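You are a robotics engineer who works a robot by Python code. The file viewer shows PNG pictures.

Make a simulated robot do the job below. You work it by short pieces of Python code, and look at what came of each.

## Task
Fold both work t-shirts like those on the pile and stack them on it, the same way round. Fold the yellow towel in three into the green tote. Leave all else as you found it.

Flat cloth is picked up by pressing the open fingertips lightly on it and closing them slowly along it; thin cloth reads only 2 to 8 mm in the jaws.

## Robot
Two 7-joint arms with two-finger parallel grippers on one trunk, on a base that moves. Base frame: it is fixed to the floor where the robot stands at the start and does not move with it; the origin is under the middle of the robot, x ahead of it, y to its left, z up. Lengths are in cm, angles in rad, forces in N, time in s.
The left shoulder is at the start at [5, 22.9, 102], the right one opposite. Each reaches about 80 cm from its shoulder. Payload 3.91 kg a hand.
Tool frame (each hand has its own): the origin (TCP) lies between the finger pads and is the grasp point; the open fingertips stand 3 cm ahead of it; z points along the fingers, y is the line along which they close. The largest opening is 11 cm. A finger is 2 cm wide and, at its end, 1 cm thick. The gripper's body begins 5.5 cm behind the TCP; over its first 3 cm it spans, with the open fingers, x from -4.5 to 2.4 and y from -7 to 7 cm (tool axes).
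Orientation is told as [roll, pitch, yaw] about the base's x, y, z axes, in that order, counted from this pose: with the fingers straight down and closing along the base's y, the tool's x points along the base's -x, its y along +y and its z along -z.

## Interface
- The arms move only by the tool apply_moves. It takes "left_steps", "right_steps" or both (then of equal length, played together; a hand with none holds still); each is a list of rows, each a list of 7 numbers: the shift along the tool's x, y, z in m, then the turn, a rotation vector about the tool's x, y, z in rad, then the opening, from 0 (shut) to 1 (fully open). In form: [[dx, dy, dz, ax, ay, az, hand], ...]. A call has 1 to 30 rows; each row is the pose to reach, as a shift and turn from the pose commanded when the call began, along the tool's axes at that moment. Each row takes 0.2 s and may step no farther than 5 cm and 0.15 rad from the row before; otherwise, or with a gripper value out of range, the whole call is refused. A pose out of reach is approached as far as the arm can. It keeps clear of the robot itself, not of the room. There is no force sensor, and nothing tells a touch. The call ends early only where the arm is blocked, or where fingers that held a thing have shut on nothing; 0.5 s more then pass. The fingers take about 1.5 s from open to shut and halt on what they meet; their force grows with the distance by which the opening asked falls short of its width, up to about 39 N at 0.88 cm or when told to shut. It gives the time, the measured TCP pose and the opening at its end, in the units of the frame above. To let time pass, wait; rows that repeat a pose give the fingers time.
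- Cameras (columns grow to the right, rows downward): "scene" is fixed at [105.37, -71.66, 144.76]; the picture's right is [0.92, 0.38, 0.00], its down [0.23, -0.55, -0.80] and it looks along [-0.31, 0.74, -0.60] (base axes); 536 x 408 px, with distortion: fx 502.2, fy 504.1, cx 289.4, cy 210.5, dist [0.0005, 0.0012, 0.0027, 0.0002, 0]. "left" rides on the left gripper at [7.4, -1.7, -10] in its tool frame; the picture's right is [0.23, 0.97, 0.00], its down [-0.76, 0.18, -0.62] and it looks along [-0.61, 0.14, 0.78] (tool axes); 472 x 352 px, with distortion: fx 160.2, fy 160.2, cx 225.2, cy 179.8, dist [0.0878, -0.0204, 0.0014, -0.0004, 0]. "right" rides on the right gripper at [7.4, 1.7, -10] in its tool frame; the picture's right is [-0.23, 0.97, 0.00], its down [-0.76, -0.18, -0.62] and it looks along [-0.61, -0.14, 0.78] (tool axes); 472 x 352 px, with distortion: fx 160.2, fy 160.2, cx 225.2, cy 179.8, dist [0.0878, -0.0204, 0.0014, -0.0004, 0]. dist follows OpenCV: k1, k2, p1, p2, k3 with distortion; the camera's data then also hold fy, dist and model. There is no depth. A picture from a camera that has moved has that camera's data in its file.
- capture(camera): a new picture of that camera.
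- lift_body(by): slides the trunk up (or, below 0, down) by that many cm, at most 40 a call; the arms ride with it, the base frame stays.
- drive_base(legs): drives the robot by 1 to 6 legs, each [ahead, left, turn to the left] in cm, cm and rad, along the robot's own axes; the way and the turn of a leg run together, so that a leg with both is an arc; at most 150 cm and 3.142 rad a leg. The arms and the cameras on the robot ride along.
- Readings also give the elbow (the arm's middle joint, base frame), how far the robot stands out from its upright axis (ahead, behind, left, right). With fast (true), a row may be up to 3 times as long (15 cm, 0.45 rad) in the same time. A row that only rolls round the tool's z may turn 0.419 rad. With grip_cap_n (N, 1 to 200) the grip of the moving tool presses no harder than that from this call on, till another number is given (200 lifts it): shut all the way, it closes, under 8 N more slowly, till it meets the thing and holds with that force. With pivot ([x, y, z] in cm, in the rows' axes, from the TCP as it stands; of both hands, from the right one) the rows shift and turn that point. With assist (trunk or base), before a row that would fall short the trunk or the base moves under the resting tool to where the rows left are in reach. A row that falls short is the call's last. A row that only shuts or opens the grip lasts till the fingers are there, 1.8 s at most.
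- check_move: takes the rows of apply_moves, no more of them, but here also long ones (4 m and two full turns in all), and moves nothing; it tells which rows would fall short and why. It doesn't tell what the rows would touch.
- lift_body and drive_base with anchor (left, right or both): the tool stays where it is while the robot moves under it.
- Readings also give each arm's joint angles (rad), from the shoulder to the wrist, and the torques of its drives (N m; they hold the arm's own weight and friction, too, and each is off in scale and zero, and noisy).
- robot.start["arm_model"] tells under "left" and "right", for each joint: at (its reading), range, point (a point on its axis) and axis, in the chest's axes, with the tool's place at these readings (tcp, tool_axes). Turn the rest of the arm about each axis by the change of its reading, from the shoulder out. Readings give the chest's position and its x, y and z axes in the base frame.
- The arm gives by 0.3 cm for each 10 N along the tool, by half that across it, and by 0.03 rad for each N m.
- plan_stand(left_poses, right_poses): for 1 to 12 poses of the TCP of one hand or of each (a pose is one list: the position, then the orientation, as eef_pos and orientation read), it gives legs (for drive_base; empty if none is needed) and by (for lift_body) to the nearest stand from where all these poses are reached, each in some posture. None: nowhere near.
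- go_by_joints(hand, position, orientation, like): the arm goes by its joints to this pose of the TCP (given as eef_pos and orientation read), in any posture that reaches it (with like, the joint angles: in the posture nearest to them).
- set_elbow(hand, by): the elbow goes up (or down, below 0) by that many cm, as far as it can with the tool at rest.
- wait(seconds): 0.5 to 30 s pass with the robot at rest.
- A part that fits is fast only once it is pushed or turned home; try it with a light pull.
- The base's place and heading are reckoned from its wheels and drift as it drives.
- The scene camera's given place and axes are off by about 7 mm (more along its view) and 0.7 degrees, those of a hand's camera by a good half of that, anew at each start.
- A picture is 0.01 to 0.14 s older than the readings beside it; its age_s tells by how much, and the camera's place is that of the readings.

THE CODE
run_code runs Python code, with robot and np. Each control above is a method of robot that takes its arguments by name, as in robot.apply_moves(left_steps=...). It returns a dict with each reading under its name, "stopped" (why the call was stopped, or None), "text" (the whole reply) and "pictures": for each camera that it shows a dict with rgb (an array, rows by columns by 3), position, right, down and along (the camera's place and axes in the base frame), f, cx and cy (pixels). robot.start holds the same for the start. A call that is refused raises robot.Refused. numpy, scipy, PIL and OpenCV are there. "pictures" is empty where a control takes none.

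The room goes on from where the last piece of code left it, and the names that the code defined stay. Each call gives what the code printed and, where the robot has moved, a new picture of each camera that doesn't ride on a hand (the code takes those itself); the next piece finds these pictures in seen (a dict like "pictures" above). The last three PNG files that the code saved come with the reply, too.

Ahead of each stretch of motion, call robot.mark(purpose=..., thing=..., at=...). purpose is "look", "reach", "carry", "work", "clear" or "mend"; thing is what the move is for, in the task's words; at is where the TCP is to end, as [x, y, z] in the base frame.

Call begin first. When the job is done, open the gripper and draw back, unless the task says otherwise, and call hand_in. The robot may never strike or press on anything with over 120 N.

Request:
begin()

```text
The code runs in /workdir/runs/start0.
time_s: 0.0
left_eef_pos: [45.62, 15.44, 100.56]
left_orientation: [-0.003, -0.007, 0.002]
left_gripper_width: 11.0
left_joint angles: [2.103, 0.625, -1.738, 1.63, 2.004, -1.689, 0.997]
left_joint torques: [11.39, -1.33, 7.06, -2.42, -0.03, -0.1, 0.02]
left_elbow: [27.8, 39.4, 115.0]
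right_eef_pos: [40.17, -12.04, 105.64]
right_orientation: [0.004, -0.002, -0.007]
right_gripper_width: 11.0
right_joint angles: [2.295, 0.569, -1.768, 1.703, -0.948, 1.695, -2.021]
right_joint torques: [12.81, -0.15, 5.55, -2.92, 0.05, -0.04, -0.04]
right_elbow: [25.59, -37.91, 119.72]
trunk travel left (down, up): [-24.0, 26.3]
robot x, y, heading: [-0.25, -0.15, -0.007]
stands out: [50.0, 30.0, 46.0, 44.0]
chest position: [-0.02, -0.01, 101.95]
chest axes: [[1.0, 0.0, 0.0], [0.0, 1.0, 0.0], [0.0, 0.0, 1.0]]
at 0 s; pictures: scene
```

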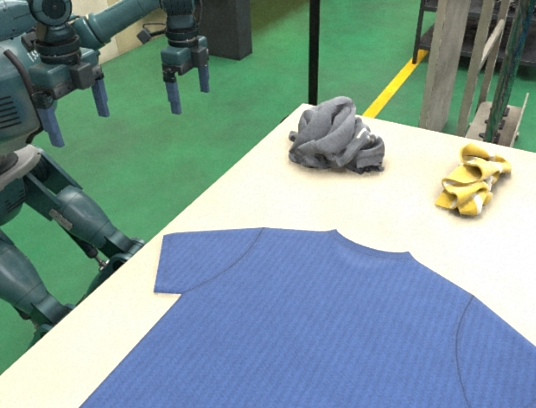

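```python
from PIL import Image
import json
print(robot.start.keys())
for k,v in robot.start.items():
    if k not in('pictures',): print(k, v)
for c in ['scene','left','right']:
    r=robot.capture(camera=c)
    p=r['pictures'][c]
    print(c,{k:v for k,v in p.items() if k!='rgb'})
    im=Image.fromarray(p['rgb']); im=im.resize((im.width*2,im.height*2),Image.LANCZOS); im.save(f'{c}.png')
```

```text
dict_keys(['stopped', 'text', 'time_s', 'left_eef_pos', 'left_orientation', 'left_gripper_width', 'left_joint angles', 'left_joint torques', 'left_elbow', 'right_eef_pos', 'right_orientation', 'right_gripper_width', 'right_joint angles', 'right_joint torques', 'right_elbow', 'trunk travel left (down, up)', 'robot x, y, heading', 'stands out', 'chest position', 'chest axes', 'pictures', 'arm_model'])
stopped None
text time_s: 0.0
left_eef_pos: [45.62, 15.44, 100.56]
left_orientation: [-0.003, -0.007, 0.002]
left_gripper_width: 11.0
left_joint angles: [2.103, 0.625, -1.738, 1.63, 2.004, -1.689, 0.997]
left_joint torques: [11.39, -1.33, 7.06, -2.42, -0.03, -0.1, 0.02]
left_elbow: [27.8, 39.4, 115.0]
right_eef_pos: [40.17, -12.04, 105.64]
right_orientation: [0.004, -0.002, -0.007]
right_gripper_width: 11.0
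right_joint angles: [2.295, 0.569, -1.768, 1.703, -0.948, 1.695, -2.021]
right_joint torques: [12.81, -0.15, 5.55, -2.92, 0.05, -0.04, -0.04]
right_elbow: [25.59, -37.91, 119.72]
trunk travel left (down, up): [-24.0, 26.3]
robot x, y, heading: [-0.25, -0.15, -0.007]
stands out: [50.0, 30.0, 46.0, 44.0]
chest position: [-0.02, -0.01, 101.95]
chest axes: [[1.0, 0.0, 0.0], [0.0, 1.0, 0.0], [0.0, 0.0, 1.0]]
time_s 0.0
left_eef_pos [45.62, 15.44, 100.56]
left_orientation [-0.003, -0.007, 0.002]
left_gripper_width 11.0
left_joint angles [2.103, 0.625, -1.738, 1.63, 2.004, -1.689, 0.997]
left_joint torques [11.39, -1.33, 7.06, -2.42, -0.03, -0.1, 0.02]
left_elbow [27.8, 39.4, 115.0]
right_eef_pos [40.17, -12.04, 105.64]
right_orientation [0.004, -0.002, -0.007]
right_gripper_width 11.0
right_joint angles [2.295, 0.569, -1.768, 1.703, -0.948, 1.695, -2.021]
right_joint torques [12.81, -0.15, 5.55, -2.92, 0.05, -0.04, -0.04]
right_elbow [25.59, -37.91, 119.72]
trunk travel left (down, up) [-24.0, 26.3]
robot x, y, heading [-0.25, -0.15, -0.007]
stands out [50.0, 30.0, 46.0, 44.0]
chest position [-0.02, -0.01, 101.95]
chest axes [[1.0, 0.0, 0.0], [0.0, 1.0, 0.0], [0.0, 0.0, 1.0]]
arm_model {'left': {'at': [2.10242, 0.62483, -1.73782, 1.62944, 2.00364, -1.68896, 0.99711], 'range': [[-1.15192, 2.96706], [-0.40143, 2.56563], [-2.56563, 2.56563], [0.03491, 2.51327], [-2.86234, 2.86234], [-2.00713, 2.00713], [-3.00197, 3.00197]], 'point': [[5.0, 16.46, 0.0], [5.0, 22.9, 0.0], [11.5, 28.34, 3.82], [27.84, 39.44, 13.04], [34.48, 32.52, 15.08], [45.49, 15.53, 17.62], [45.52, 15.51, 12.12]], 'axis': [[0.0, -1.0, 0.0], [-0.5069, 0.0, 0.862], [-0.6991, -0.585, -0.4111], [0.4159, 0.1349, -0.8993], [-0.5395, 0.8327, -0.1246], [-0.839, -0.5441, -0.0032], [-0.0064, 0.004, 1.0]], 'slides': [False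, False, False, False, False, False, False], 'tcp': [45.61, 15.45, -1.38], 'tool_axes': [[-1.0, -0.0016, -0.0063], [-0.0015, 1.0, -0.004], [0.0064, -0.004, -1.0]]}, 'right': {'at': [2.29458, 0.56898, -1.76819, 1.70414, -0.94702, 1.69454, -2.02074], 'range': [[-1.15192, 2.96706], [-0.40143, 2.56563], [-2.56563, 2.56563], [0.03491, 2.51327], [-2.86234, 2.86234], [-2.00713, 2.00713], [-3.00197, 3.00197]], 'point': [[5.0, -16.46, 0.0], [5.0, -22.9, 0.0], [10.87, -27.91, 5.19], [25.62, -37.95, 17.7], [31.21, -30.25, 20.08], [40.13, -12.09, 22.66], [40.14, -12.07, 17.16]], 'axis': [[0.0, -1.0, 0.0], [0.6622, 0.0, -0.7493], [0.6313, -0.5388, 0.5579], [-0.5701, 0.1653, 0.8048], [0.4372, 0.8904, 0.1268], [-0.8976, 0.4408, -0.0006], [0.0021, 0.0029, -1.0]], 'slides': [False, False, False, False, False, False, False], 'tcp': [40.17, -12.03, 3.66], 'tool_axes': [[-1.0, 0.0066, -0.0021], [0.0066, 1.0, 0.0029], [0.0021, 0.0029, -1.0]]}}
scene {'position': array([105.37, -71.66, 144.76]), 'right': array([0.9242, 0.382 , 0.    ]), 'down': array([ 0.2291, -0.5543, -0.8002]), 'along': array([-0.3057,  0.7395, -0.5998]), 'f': 502.2, 'cx': 289.4, 'cy': 210.5, 'fy': 504.1, 'dist': array([0.0005, 0.0012, 0.0027, 0.0002, 0.    ]), 'model': 'radial', 'age_s': 0.087}
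left {'position': array([ 38.2 ,  13.8 , 110.56]), 'right': array([-0.2279,  0.9737, -0.0061]), 'down': array([0.7571, 0.1812, 0.6278]), 'along': array([ 0.6123,  0.1384, -0.7783]), 'f': 160.2, 'cx': 225.2, 'cy': 179.8, 'fy': 160.2, 'dist': array([ 0.0878, -0.0204,  0.0014, -0.0004,  0.    ]), 'model': 'radial', 'age_s': 0.021}
right {'position': array([ 32.79, -10.22, 115.63]), 'right': array([0.2344, 0.9721, 0.0031]), 'down': array([ 0.7583, -0.1848,  0.6252]), 'along': array([ 0.6083, -0.1442, -0.7805]), 'f': 160.2, 'cx': 225.2, 'cy': 179.8, 'fy': 160.2, 'dist': array([ 0.0878, -0.0204,  0.0014, -0.0004,  0.    ]), 'model': 'radial', 'age_s': 0.037}
at 0 s; pictures: scene.png, left.png, right.png
```

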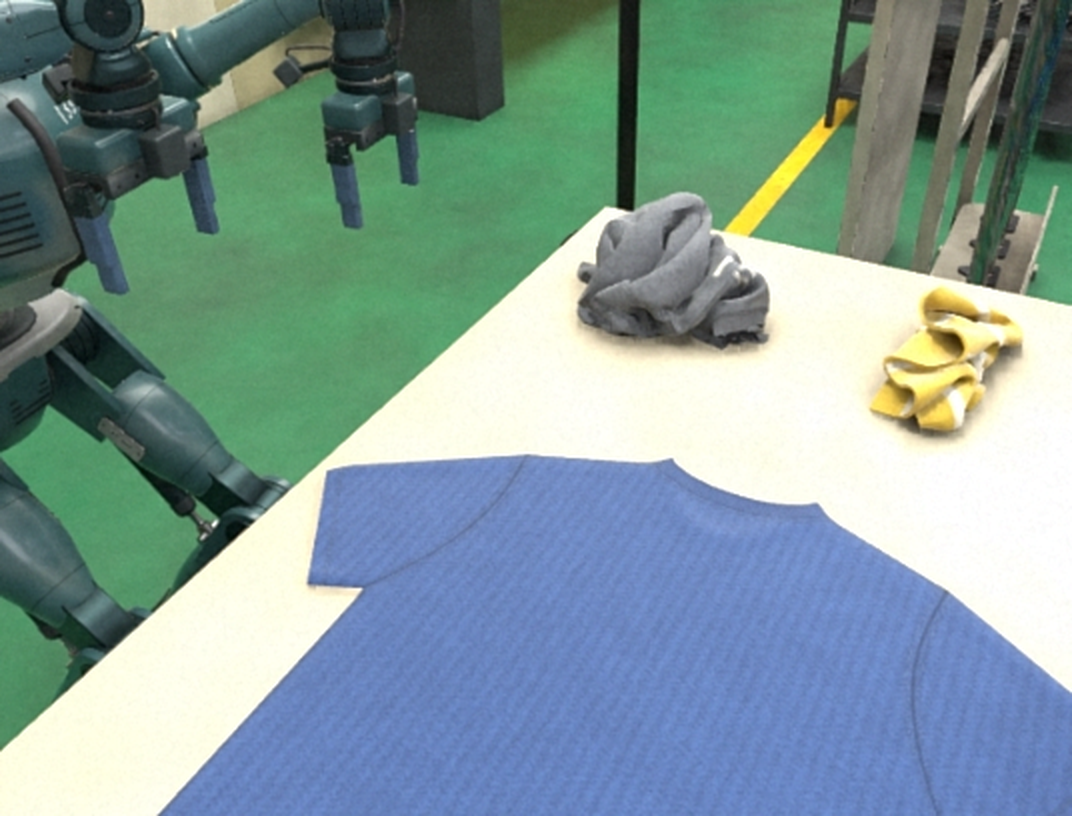

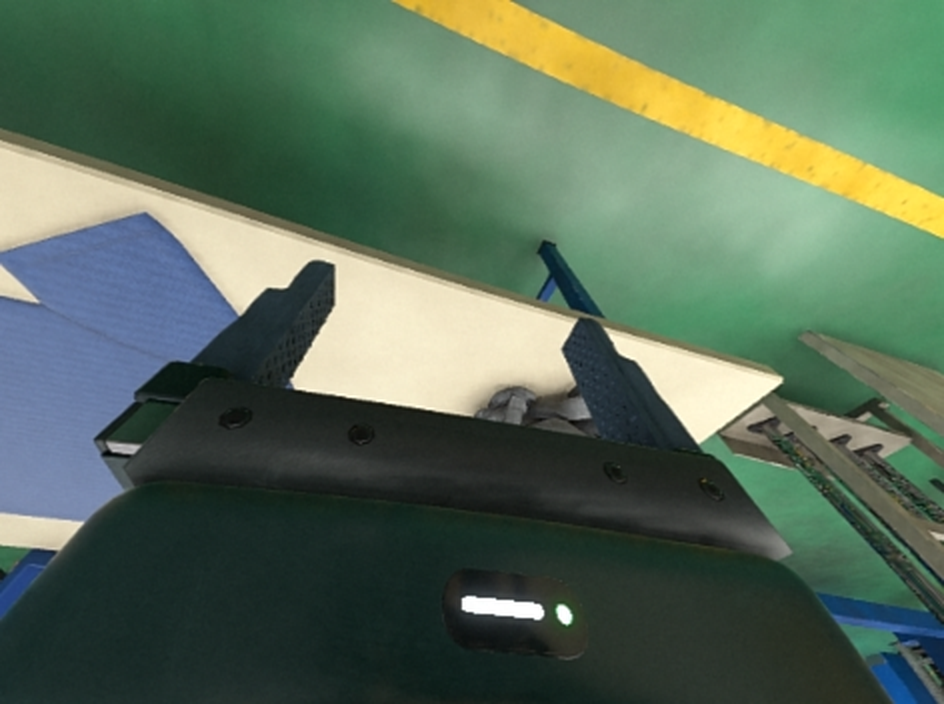

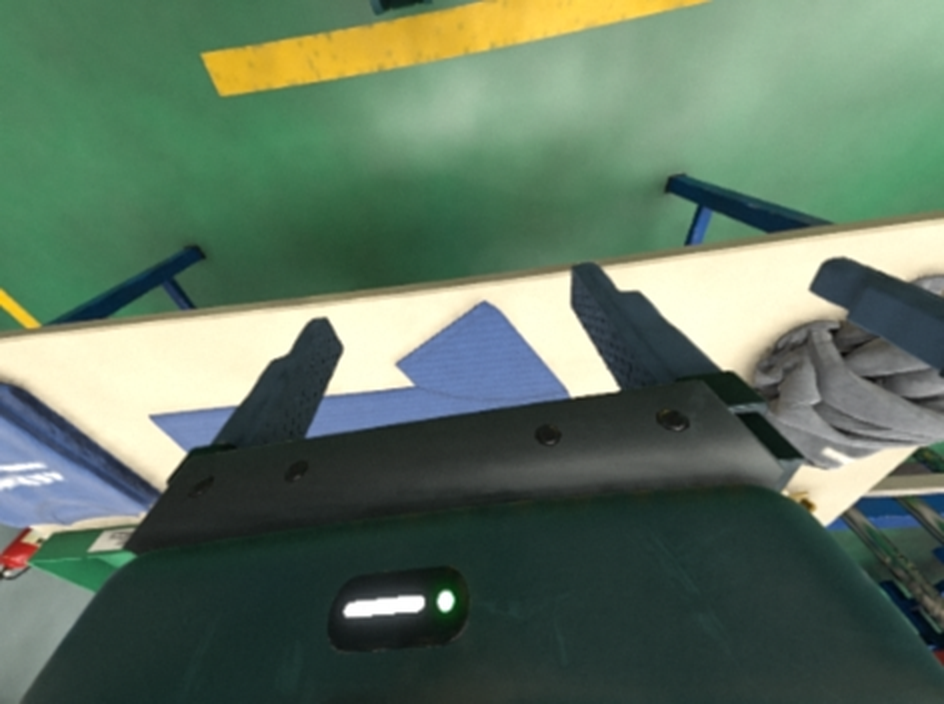

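```python
import cv2, time
from scipy.spatial.transform import Rotation as Rot, Slerp
from PIL import ImageDraw
def Kof(p): return np.array([[p['f'],0,p['cx']],[0,p.get('fy',p['f']),p['cy']],[0,0,1.]])
def Rof(p):
    R=np.array([p['right'],p['down'],p['along']],float)
    U,_,V=np.linalg.svd(R); return U@V
def ray(p,uv):
    uv=np.array(uv,float).reshape(-1,1,2)
    n=cv2.undistortPointsIter(uv,Kof(p),np.array(p['dist'],float),None,None,(cv2.TERM_CRITERIA_COUNT|cv2.TERM_CRITERIA_EPS,100,1e-9)).reshape(-1,2)
    d=np.c_[n,np.ones(len(n))]@Rof(p)
    return d/np.linalg.norm(d,axis=1,keepdims=True)
def onz(p,uv,z):
    d=ray(p,uv); o=np.array(p['position'],float)
    t=(z-o[2])/d[:,2]
    return (o+d*t[:,None]).squeeze()
def proj(p,X):
    X=np.array(X,float).reshape(-1,3)
    c=(X-p['position'])@Rof(p).T
    z=np.maximum(c[:,2],1e-6)
    x=c[:,0]/z;y=c[:,1]/z
    k1,k2,p1,p2,k3=p['dist']
    r2=x*x+y*y
    bad=(c[:,2]<=0)|(r2>3.2)
    f=1+k1*r2+k2*r2**2+k3*r2**3
    xd=x*f+2*p1*x*y+p2*(r2+2*x*x); yd=y*f+p1*(r2+2*y*y)+2*p2*x*y
    uv=np.c_[p['f']*xd+p['cx'],p.get('fy',p['f'])*yd+p['cy']]
    uv[bad]=-1e4
    return uv
def tri(obs):
    A=np.zeros((3,3));b=np.zeros(3);L=[]
    for p,uv in obs:
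        d=ray(p,uv)[0];o=np.array(p['position']);M=np.eye(3)-np.outer(d,d);A+=M;b+=M@o;L.append((M,o))
    X=np.linalg.solve(A,b)
    return X.round(2),[round(float(np.linalg.norm(M@(X-o))),2) for M,o in L]
def cap(c): return robot.capture(camera=c)['pictures'][c]
def ortho(p,z,xr=(30,140),yr=(-140,70),s=5,grid=True,name=None,step=10):
    # picture: up = +x, left = +y
    xs=np.arange(xr[1],xr[0],-1/s); ys=np.arange(yr[1],yr[0],-1/s)
    Y,X=np.meshgrid(ys,xs)
    uv=proj(p,np.c_[X.ravel(),Y.ravel(),np.full(X.size,z)]).astype(np.float32)
    im=cv2.remap(p['rgb'],uv[:,0].reshape(X.shape),uv[:,1].reshape(X.shape),cv2.INTER_CUBIC)
    if grid: im=drawgrid(im,xr,yr,s,step)
    if name: Image.fromarray(im).save(name)
    return im
def drawgrid(im,xr,yr,s,step=10):
    I=Image.fromarray(im);d=ImageDraw.Draw(I,'RGBA')
    for x in np.arange(np.ceil(xr[0]/step)*step,xr[1],step):
        r=(xr[1]-x)*s;d.line([(0,r),(I.width,r)],fill=(255,0,0,70));d.text((2,r-11),f'{x:.0f}',fill=(255,0,0,255))
    for y in np.arange(np.ceil(yr[0]/step)*step,yr[1],step):
        c=(yr[1]-y)*s;d.line([(c,0),(c,I.height)],fill=(255,0,0,70));d.text((c+2,2),f'{y:.0f}',fill=(255,0,0,255))
    return np.array(I)
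def show(p,name,k=2,flip=False,box=None):
    im=Image.fromarray(p['rgb'])
    if box: im=im.crop(box)
    im=im.resize((int(im.width*k),int(im.height*k)),Image.LANCZOS)
    if flip: im=im.rotate(180)
    im.save(name)
S0,L0,R0=cap('scene'),cap('left'),cap('right')
print(tri([(S0,(163.7,235)),(L0,(73.3,106.3)),(R0,(242.8,150.2))]))
print(tri([(S0,(154.2,291.8)),(R0,(198.3,181.8))]))
print(tri([(S0,(180.8,293.8)),(L0,(20.5,151.5)),(R0,(207.5,193))]))
print(tri([(S0,(303,103.5)),(L0,(391,190))]))
```

```text
(array([52.4 , -9.87, 80.33]), [0.36, 0.27, 0.51])
(array([ 59.46, -23.87,  80.52]), [0.55, 0.55])
(array([ 64.25, -22.46,  80.42]), [0.45, 0.35, 0.7])
(array([55.93, 58.48, 80.21]), [0.1, 0.1])
at 0 s; pictures: none, as the robot has not moved
```

```python
ZT=80.2
ortho(S0,ZT,xr=(20,160),yr=(-70,90),s=6,name='a.png')
ortho(R0,ZT,xr=(20,160),yr=(-150,70),s=5,name='b.png')
ortho(L0,ZT,xr=(20,160),yr=(-150,70),s=5,name='c.png')
```

```text
at 0 s; pictures: a.png, b.png, c.png
```

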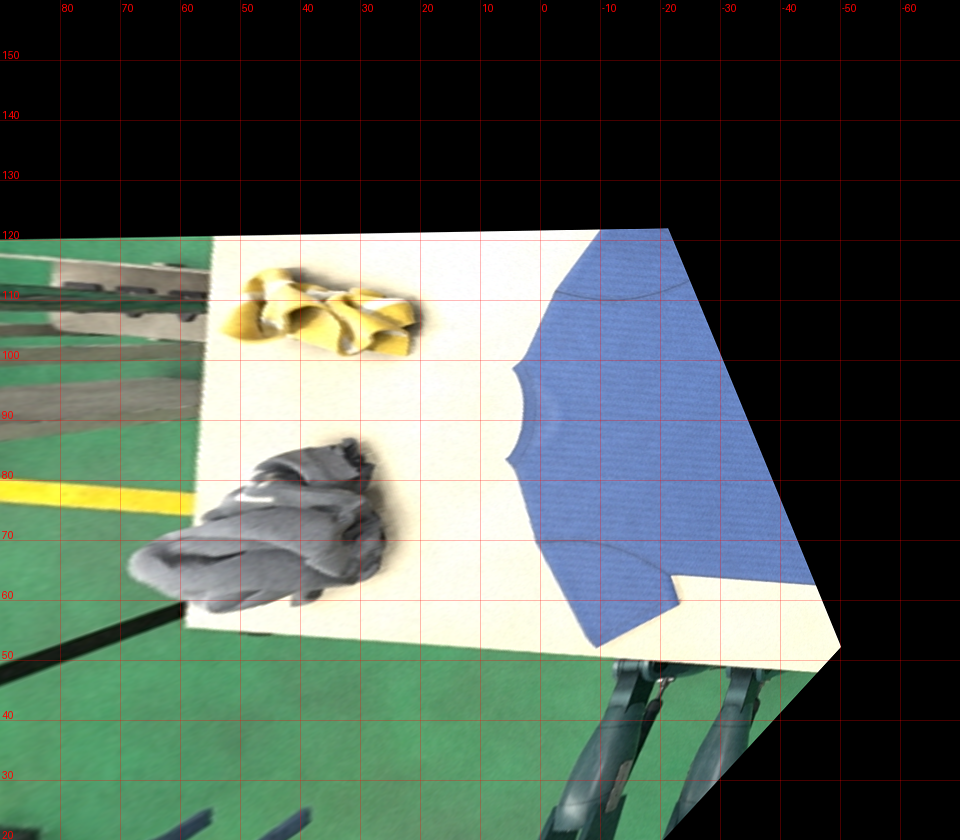

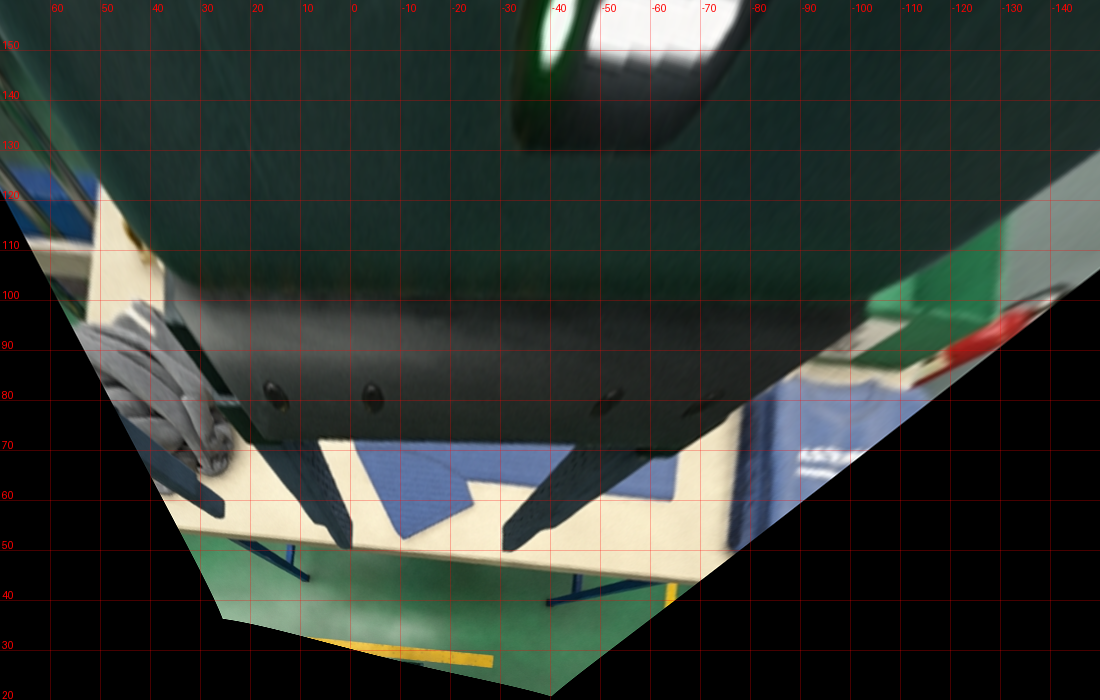

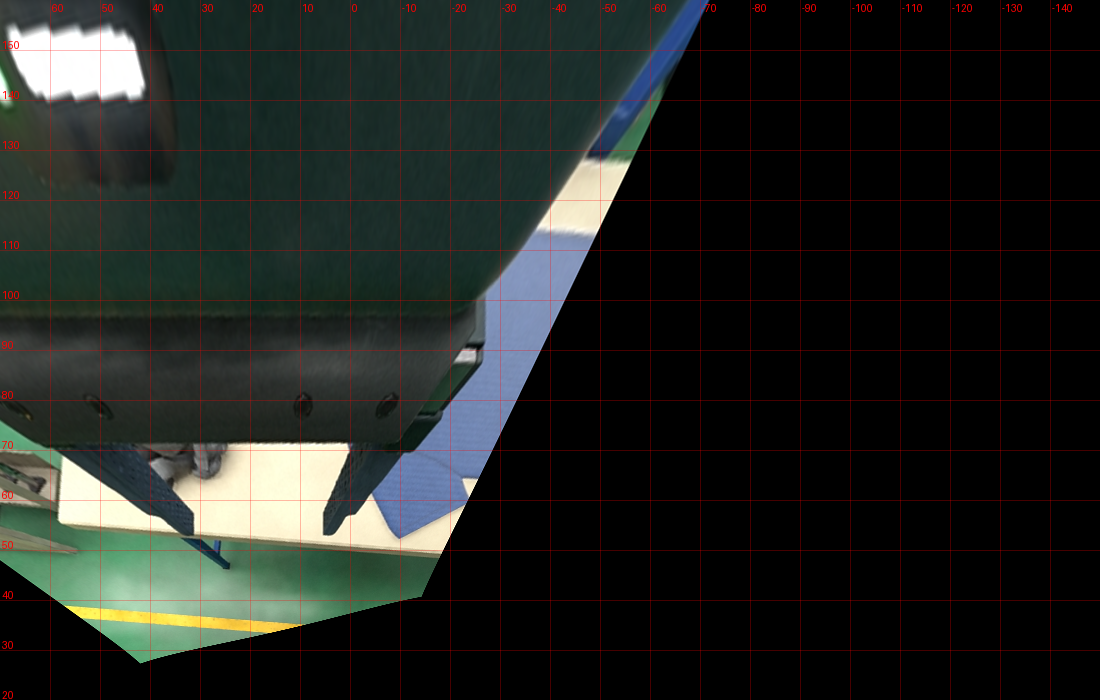

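```python
show(S0,'a.png',k=4,box=(0,0,220,360))
def ony(p,uv,y):
    d=ray(p,uv); o=np.array(p['position'],float); t=(y-o[1])/d[:,1]; return (o+d*t[:,None]).squeeze()
print(ony(S0,[(35,100),(42,125),(42,155),(60,180),(85,195),(140,245)],0).round(1))
print(ony(S0,[(42,155),(60,180),(85,195),(140,245)],10).round(1))
print(onz(R0,[(198,8),(215,3)],0), onz(R0,[(336,92),(101,127)],0),onz(L0,[(272,122)],0))
show(R0,'b.png',k=8,box=(0,170,110,310),flip=True)
```

```text
[[16.9  0.  99.3]
 [16.5  0.  93.3]
 [13.4 -0.  85. ]
 [16.6  0.  78.8]
 [23.2  0.  76.3]
 [36.5  0.  65. ]]
[[ 0.5 10.  76.6]
 [ 4.2 10.  69.6]
 [11.8 10.  66.7]
 [26.9 10.  53.9]]
[[ 17.01475335 -19.44208435   0.        ]
 [ 17.3794916  -11.07140065   0.        ]] [[ 7.11014692e+01  5.18222816e+01 -1.42108547e-14]
 [ 5.58965504e+01 -1.05193839e+02  0.00000000e+00]] [68.81679465 52.81736059  0.        ]
at 0 s; pictures: a.png, b.png
```

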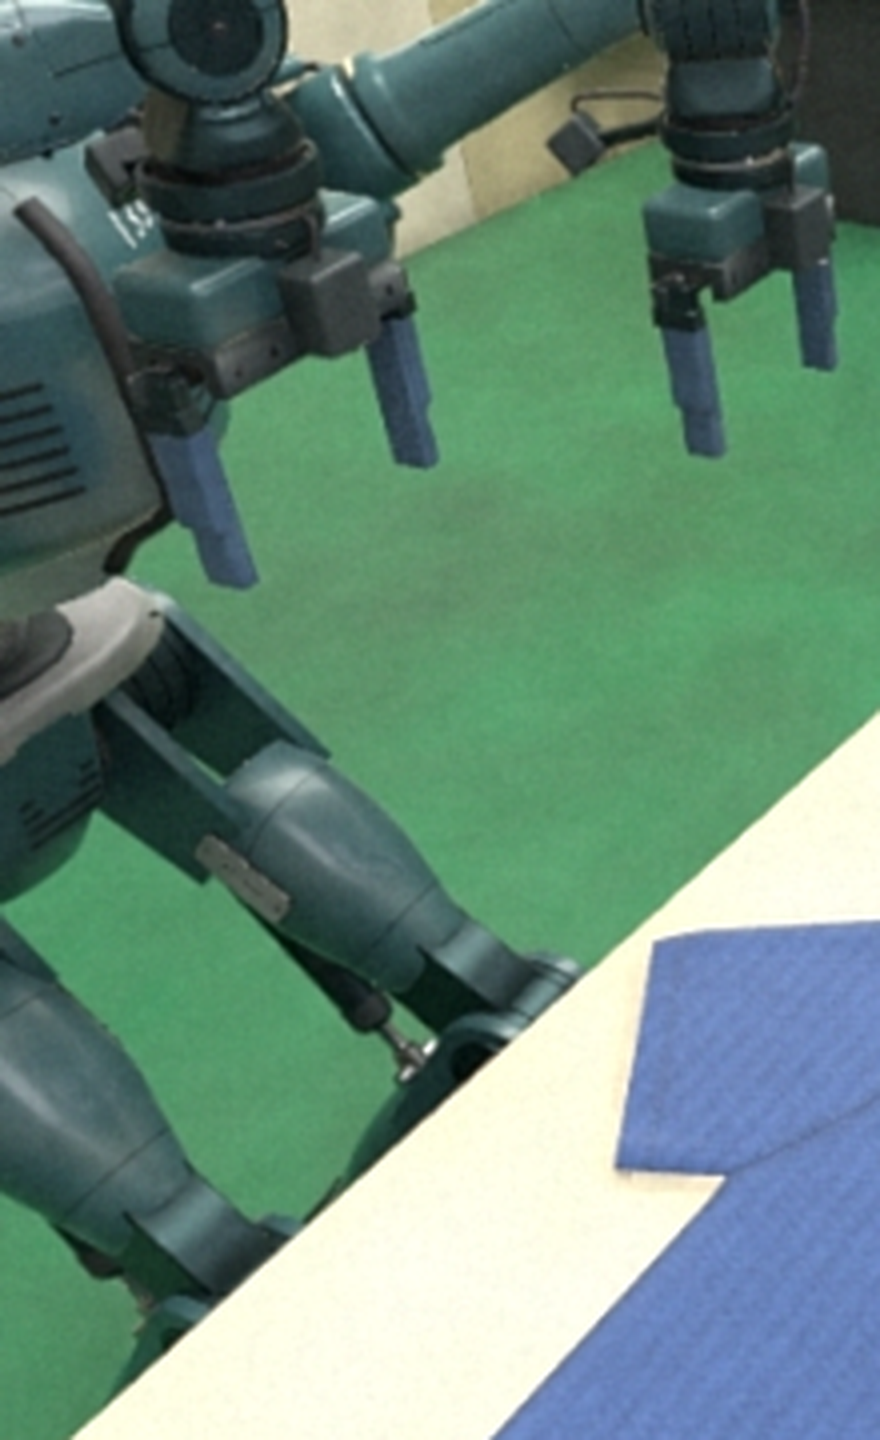

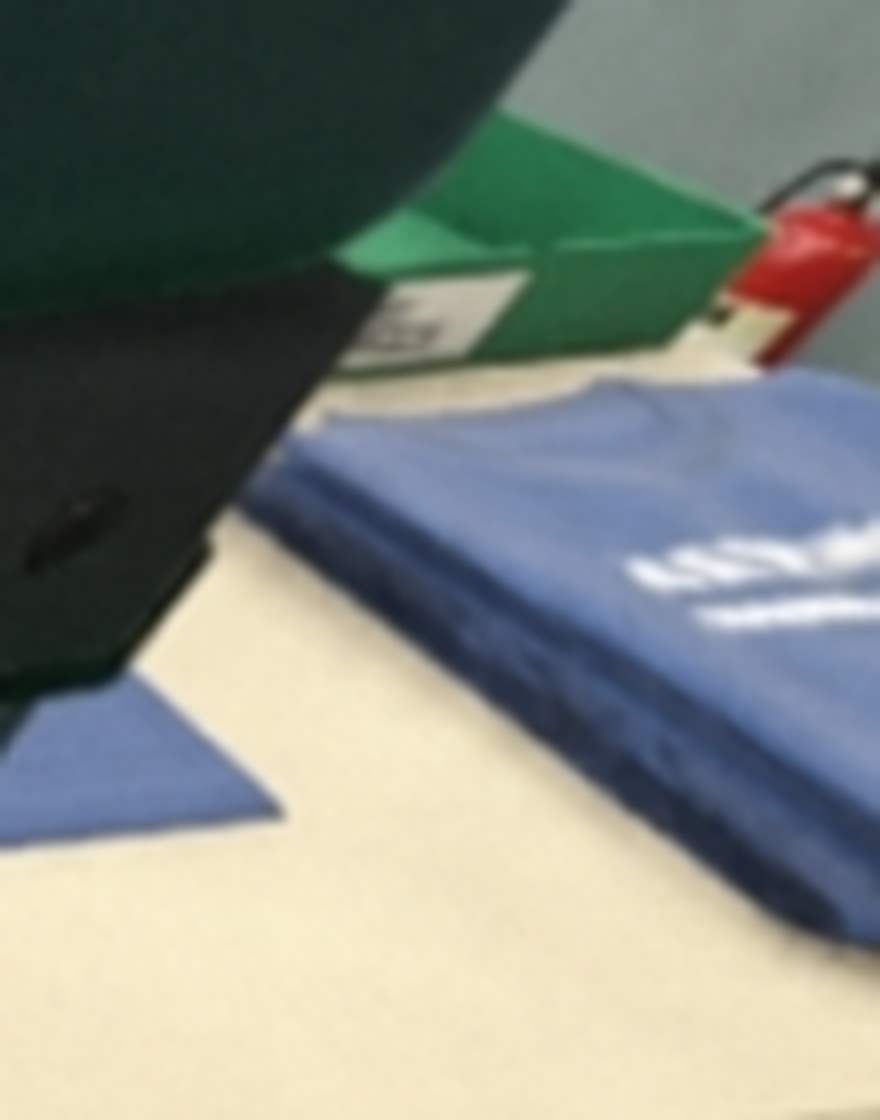

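```python
RREF=np.diag([-1.,1,-1])
def RM(rpy): return Rot.from_euler('xyz',rpy).as_matrix()@RREF
def RPY(R): return Rot.from_matrix(R@RREF).as_euler('xyz')
ST=dict(robot.start); CMD={}
def upd(r):
    global ST
    ST={**ST,**{k:v for k,v in r.items() if k not in('pictures',)}}
    return r
def meas(h): return np.array(ST[h+'_eef_pos'],float),RM(ST[h+'_orientation'])
def sync(*hs):
    for h in hs or ('left','right'):
        p,R=meas(h); CMD[h]=(p,R,CMD[h][2] if h in CMD else 1.0)
sync()
def stat():
    for h in('left','right'):
        print(h,ST[h+'_eef_pos'],ST[h+'_orientation'],'w',ST[h+'_gripper_width'],'elb',ST[h+'_elbow'],'q',ST[h+'_joint angles'])
    print('t',ST['time_s'],'base',ST['robot x, y, heading'],'chest',ST['chest position'],'stopped',ST['stopped'])
def rows_of(h,poses):
    p0,R0_,_=CMD[h]
    return [[*(R0_.T@(np.array(p)-p0)/100),*Rot.from_matrix(R0_.T@R).as_rotvec(),float(np.clip(g,0,1))] for p,R,g in poses]
def fl(rows): return [[float(x) for x in r] for r in rows]
def play(L=None,R=None,**kw):
    n=len(L or R); r=None
    k=int(np.ceil(n/30)); m=int(np.ceil(n/k))
    for i in range(0,n,m):
        a={}
        if L: a['left_steps']=fl(rows_of('left',L[i:i+m]))
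        if R: a['right_steps']=fl(rows_of('right',R[i:i+m]))
        r=upd(robot.apply_moves(**a,**kw))
        if L: CMD['left']=(np.array(L[i:i+m][-1][0],float),*L[i:i+m][-1][1:])
        if R: CMD['right']=(np.array(R[i:i+m][-1][0],float),*R[i:i+m][-1][1:])
        if r['stopped']:
            print('STOPPED:',r['stopped']); sync(); break
    return r
def chk(L=None,R=None):
    a={}
    def sub(P):
        if len(P)<=30: return P
        return [P[int(round(i))] for i in np.linspace(0,len(P)-1,30)]
    if L: a['left_steps']=fl(rows_of('left',sub(L)))
    if R: a['right_steps']=fl(rows_of('right',sub(R)))
    r=robot.check_move(**a); print(r['text']); return r
def asR(o):
    o=np.array(o,float); return o if o.shape==(3,3) else RM(o)
def dense(start,wps,blend=4.0):
    """dense path through waypoints (pos, rpy or R, grip) with rounded corners"""
    K=[start]+[(np.array(p,float),asR(o),g) for p,o,g in wps]
    P=[];Q=[];G=[]
    for (p0,R0_,g0),(p1,R1,g1) in zip(K[:-1],K[1:]):
        rv=Rot.from_matrix(R0_.T@R1).as_rotvec()
        n=max(2,int(max(np.linalg.norm(p1-p0),np.linalg.norm(rv)*33,abs(g1-g0)*10)/0.25))
        for t in np.arange(n)/n:
            P.append(p0+(p1-p0)*t);Q.append(R0_@Rot.from_rotvec(rv*t).as_matrix());G.append(g0+(g1-g0)*t)
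    P.append(K[-1][0]);Q.append(K[-1][1]);G.append(K[-1][2])
    P=np.array(P);w=int(blend/0.25)
    if w and len(K)>2:
        P2=P.copy()
        for i in range(len(P)):
            k=min(w,i,len(P)-1-i); P2[i]=P[i-k:i+k+1].mean(0)
        P=P2
    return P,Q,np.array(G)
def ease(n):
    t=np.arange(1,n+1)/n
    return 0.5*t+0.5*(0.5-0.5*np.cos(np.pi*t))
def paths(L=None,R=None,v=4.0,n=None,blend=4.0,w=0.13):
    D={h:dense(CMD[h],W,blend) for h,W in(('left',L),('right',R)) if W}
    def samp(d,n):
        P,Q,G=d; idx=np.round(ease(n)*(len(P)-1)).astype(int)
        return [(P[i],Q[i],G[i]) for i in idx]
    def ok(h,s):
        s=[CMD[h]]+s
        return all(np.linalg.norm(a[0]-b[0])<=v+0.2 and Rot.from_matrix(a[1].T@b[1]).magnitude()<=w+0.01 for a,b in zip(s[:-1],s[1:]))
    m=n or 1
    while not all(ok(h,samp(d,m)) for h,d in D.items()): m+=1
    return {('L' if h=='left' else 'R'):samp(d,m) for h,d in D.items()}
def go(L=None,R=None,v=4.5,n=None,blend=4.0,check=False,**kw):
    P=paths(L,R,v,n,blend)
    return chk(**P) if check else play(**P,**kw)
def drive(legs,**kw):
    r=upd(robot.drive_base(legs=[[float(x) for x in l] for l in legs],**kw)); sync()
    if r['stopped']: print('STOPPED',r['stopped'])
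    return r
def lift(by,**kw):
    r=upd(robot.lift_body(by=float(by),**kw)); sync()
    if r['stopped']: print('STOPPED',r['stopped'])
    return r
def mark(p,thing,at): robot.mark(purpose=p,thing=thing,at=[float(x) for x in at])
def leg_to(x,y,th):
    bx,by,bh=ST['robot x, y, heading']; d=np.array([x-bx,y-by]); dth=th-bh
    a=bh+dth/2; c,s=np.cos(a),np.sin(a); k=1 if abs(dth)<1e-6 else (dth/2)/np.sin(dth/2)
    return [k*(c*d[0]+s*d[1]),k*(-s*d[0]+c*d[1]),dth]
mark('look','t-shirts, pile and green tote',[58,-65,130])
lift(14)
drive([leg_to(20,-32,-0.08)])
stat()
go(L=[([60,-15,126],[0,-0.3,-0.08],1)],R=[([56,-68,128],[0,-0.2,-0.2],1)],check=True)
```

```text
left [67.47, -19.73, 114.6] [-0.003, -0.007, -0.075] w 11.0 elb [51.62, 5.5, 128.99] q [2.103, 0.625, -1.738, 1.628, 2.004, -1.689, 0.997]
right [59.95, -46.7, 119.66] [0.004, -0.002, -0.082] w 11.0 elb [43.5, -71.49, 133.6] q [2.295, 0.569, -1.768, 1.703, -0.946, 1.695, -2.021]
t 5.6 base [21.09, -31.46, -0.076] chest [20.8, -31.66, 115.94] stopped None
every row is in reach
at 6 s; pictures: scene
```

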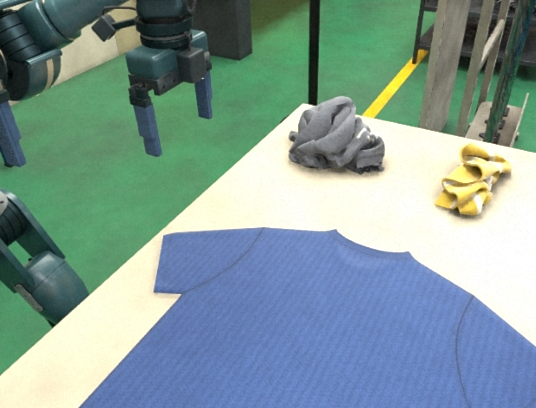

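```python
La,Ra=cap('left'),cap('right')
mark('look','pile and green tote',[62,-78,122])
go(L=[([68,-14,124],[0,-0.35,-0.08],1)],R=[([62,-78,122],[0,-0.3,-0.08],1)])
stat()
L1,R1=cap('left'),cap('right')
show(L1,'a.png',k=2.5,flip=True);show(R1,'b.png',k=2.5,flip=True)
ortho(R1,ZT,xr=(30,150),yr=(-140,10),s=7,name='c.png')
```

```text
left [67.98, -14.03, 124.04] [-0.003, -0.351, -0.082] w 11.0 elb [46.62, 10.31, 130.81] q [2.281, 0.803, -1.653, 1.717, 1.848, -1.705, 0.918]
right [61.97, -78.1, 121.96] [-0.001, -0.296, -0.084] w 11.0 elb [31.3, -83.81, 124.8] q [2.354, 1.204, -1.789, 1.552, -1.405, 1.813, -2.787]
t 8.0 base [21.1, -31.48, -0.076] chest [20.8, -31.69, 115.93] stopped None
at 8 s; pictures: scene, a.png, b.png, c.png
```

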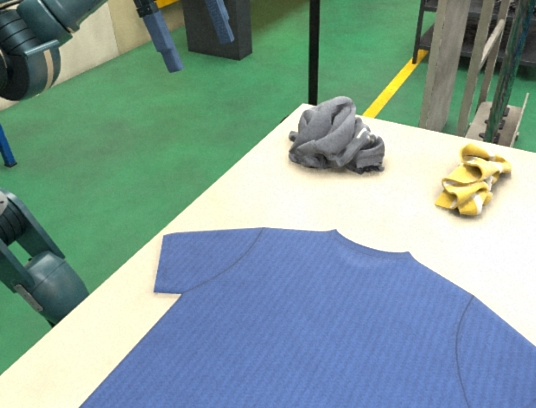

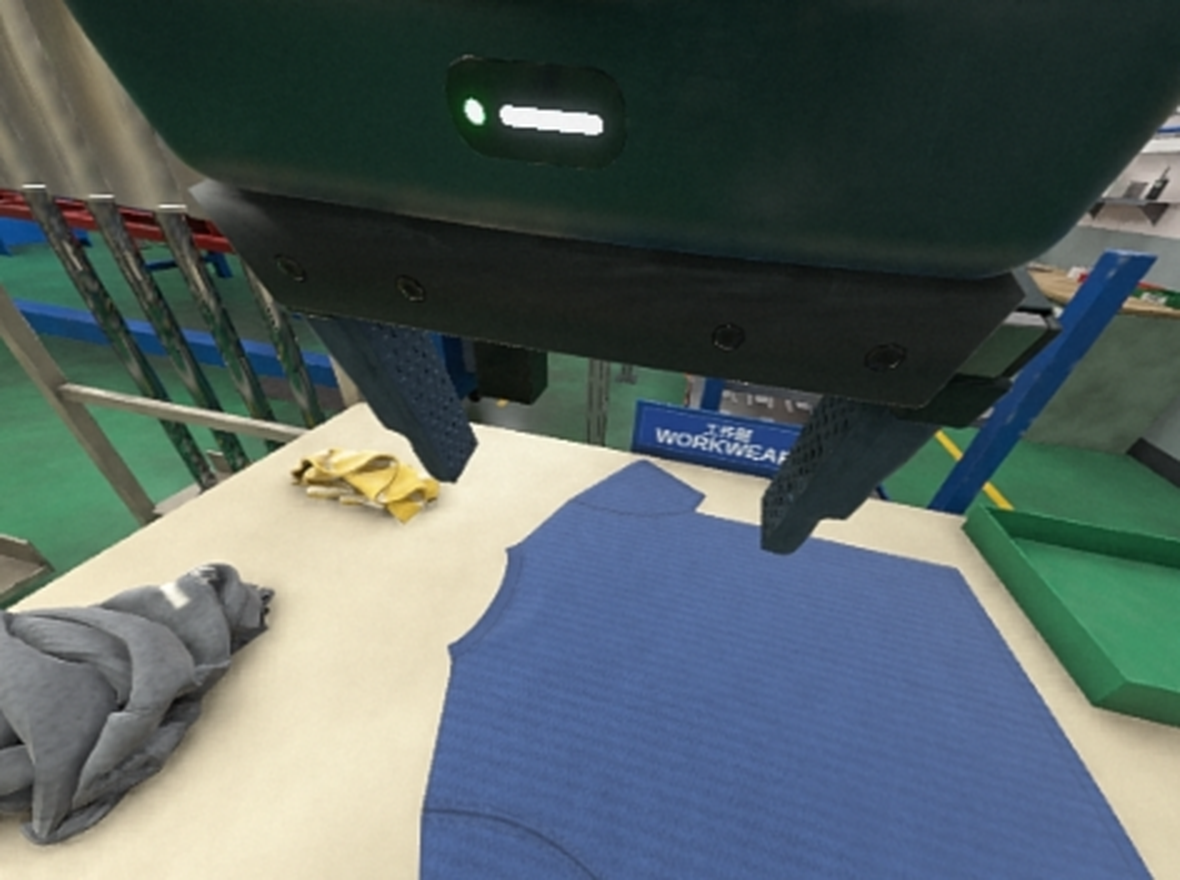

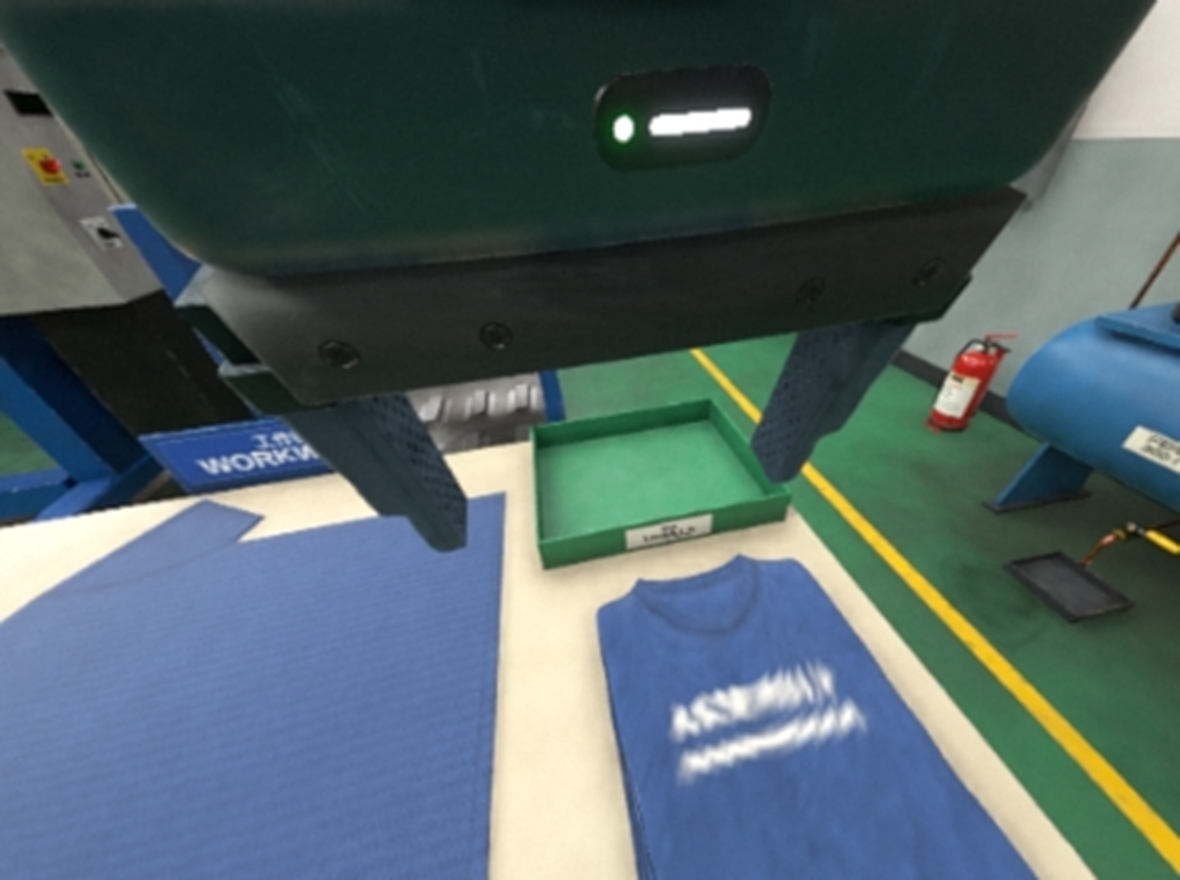

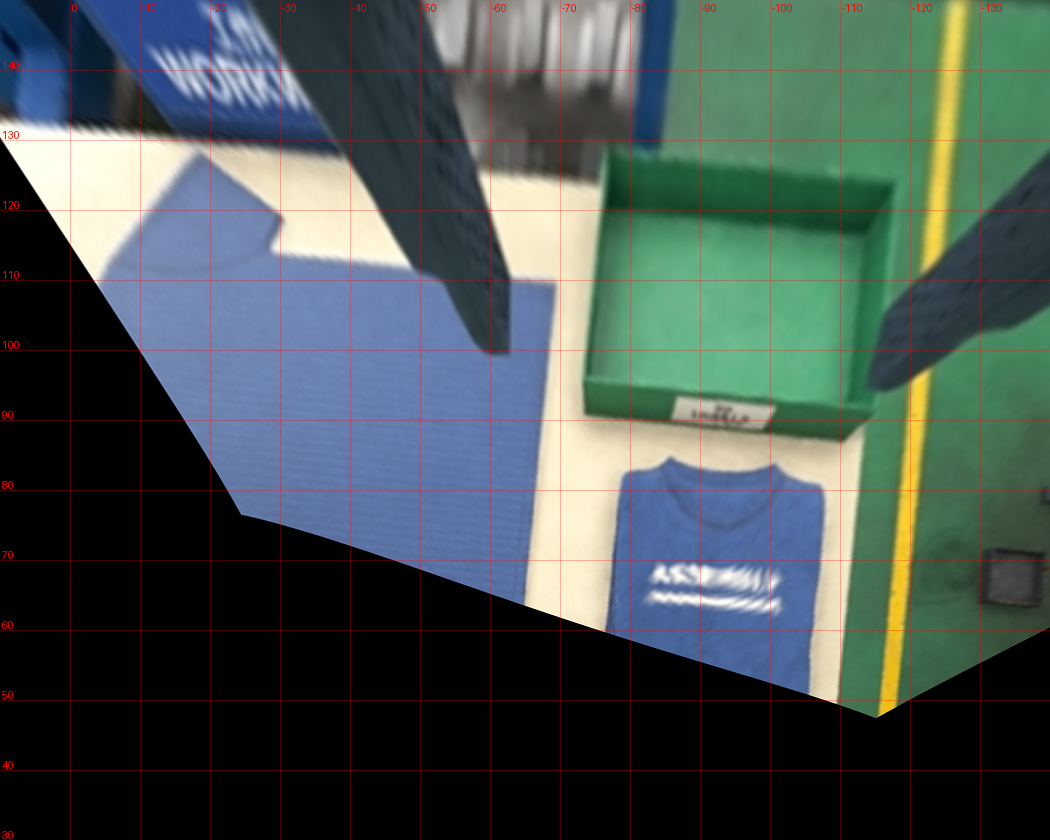

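```python
show(Ra,'a.png',k=2.5,flip=True)
ortho(Ra,ZT,xr=(30,150),yr=(-140,10),s=7,name='b.png')
ortho(L1,ZT,xr=(40,150),yr=(-110,65),s=6,name='c.png')
```

```text
at 8 s; pictures: a.png, b.png, c.png
```

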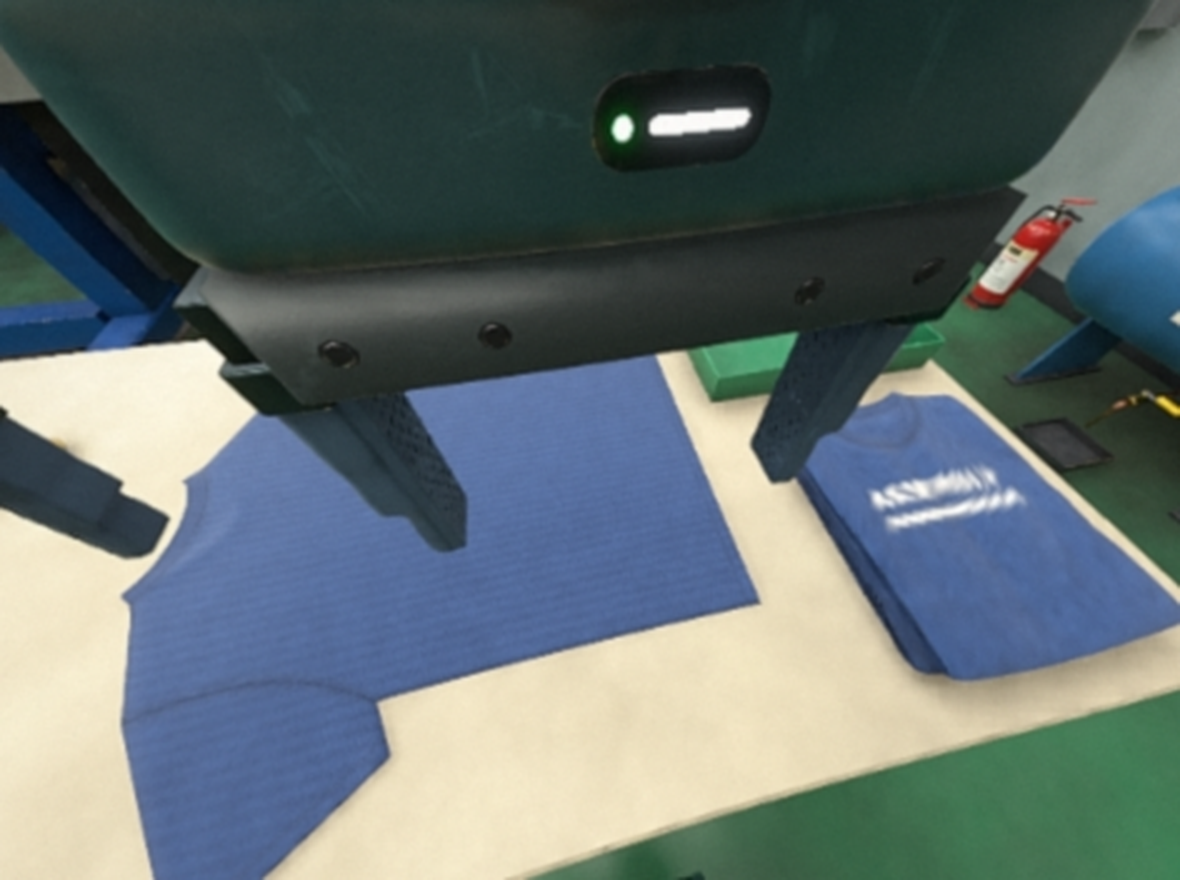

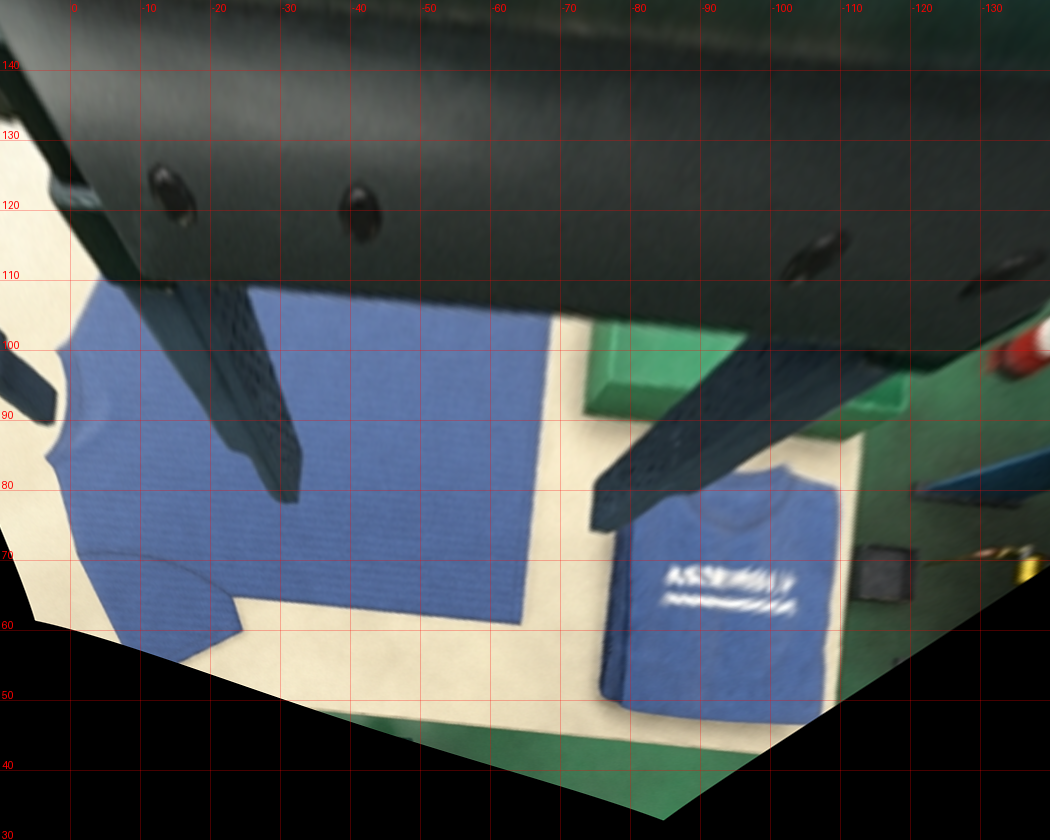

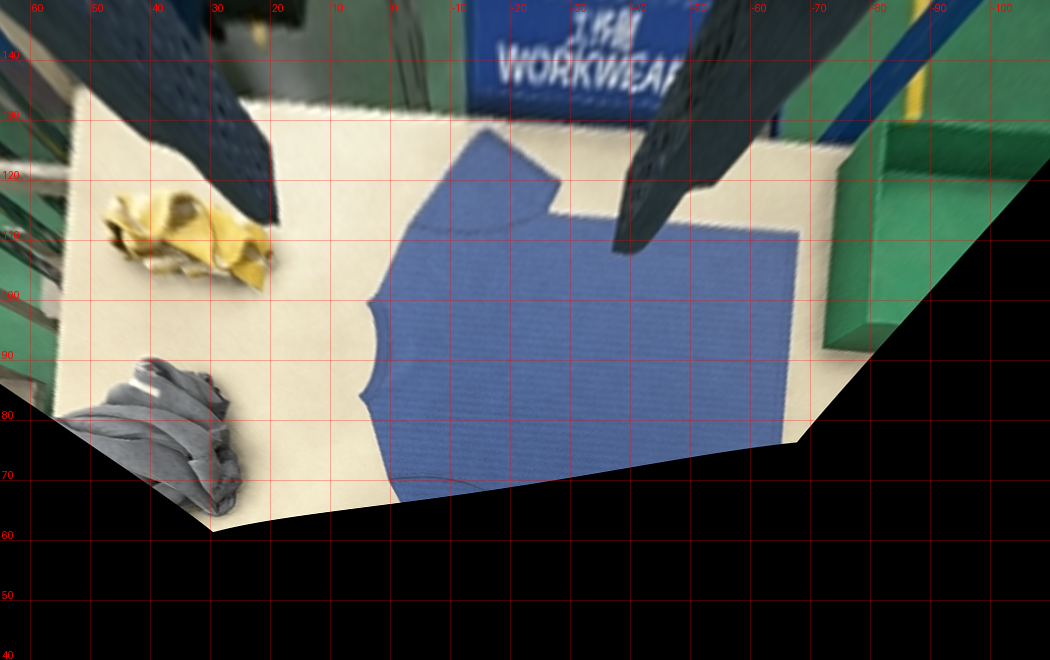

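```python
def uf(U,V,k=2.5): return (472-(U+0.5)/k-0.5,352-(V+0.5)/k-0.5)
for a,b in [((738,555),(893,393)),((797,562),(950,397)),((675,735),(875,503)),((860,712),(1020,497)),((543,568),(712,401)),((785,519),(925,365)),((790,497),(946,340))]:
    print(tri([(R1,uf(*a)),(Ra,uf(*b))]))
print('tote rim near-left',tri([(R1,uf(539,543)),(L1,uf(1133,682))]), 'far-left rim',tri([(R1,uf(530,427)),(L1,uf(978,503))]))
print('hem far',tri([(R1,uf(505,492)),(L1,uf(960,568))]))
print('far sleeve',tri([(R1,uf(206,500)),(L1,uf(643,459))]),tri([(R1,uf(263,517)),(L1,uf(705,495))]))
def sweep(p,q,xr,yr,zs):
    out=[]
    for z in zs:
        a=ortho(p,z,xr,yr,4,False).astype(float).mean(2);b=ortho(q,z,xr,yr,4,False).astype(float).mean(2)
        out.append(np.corrcoef(a.ravel(),b.ravel())[0,1])
    return np.round(out,2)
zs=np.arange(80,88,0.5);print(zs,sweep(R1,Ra,(58,72),(-102,-80),zs))
a=ortho(Ra,83.7,(40,95),(-118,-68),12,step=5);b=ortho(R1,83.7,(40,95),(-118,-68),12,step=5)
Image.fromarray(np.hstack([a,b])).save('a.png')
ortho(R1,ZT,(80,135),(-122,-66),14,step=5,name='b.png')
```

```text
(array([ 82.17, -99.37,  82.3 ]), [0.08, 0.08])
(array([  78.36, -105.44,   83.06]), [0.02, 0.02])
(array([ 66.39, -82.59,  83.52]), [0.14, 0.14])
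(array([ 62.59, -99.96,  83.02]), [0.23, 0.23])
(array([ 90.94, -73.39,  80.38]), [0.05, 0.05])
(array([  86.61, -110.19,   80.92]), [0.04, 0.04])
(array([  86.05, -109.42,   86.58]), [0.22, 0.22])
tote rim near-left (array([ 92.28, -73.68,  84.8 ]), [0.39, 0.39]) far-left rim (array([123.75, -76.3 ,  84.14]), [0.63, 0.63])
hem far (array([111.71, -69.22,  79.11]), [0.63, 0.63])
far sleeve (array([132.21, -15.74,  77.51]), [0.15, 0.15]) (array([121.22, -28.82,  78.74]), [0.21, 0.21])
[80.  80.5 81.  81.5 82.  82.5 83.  83.5 84.  84.5 85.  85.5 86.  86.5
 87.  87.5] [0.85 0.85 0.84 0.84 0.87 0.91 0.95 0.96 0.92 0.86 0.82 0.78 0.72 0.64
 0.58 0.53]
at 8 s; pictures: a.png, b.png
```

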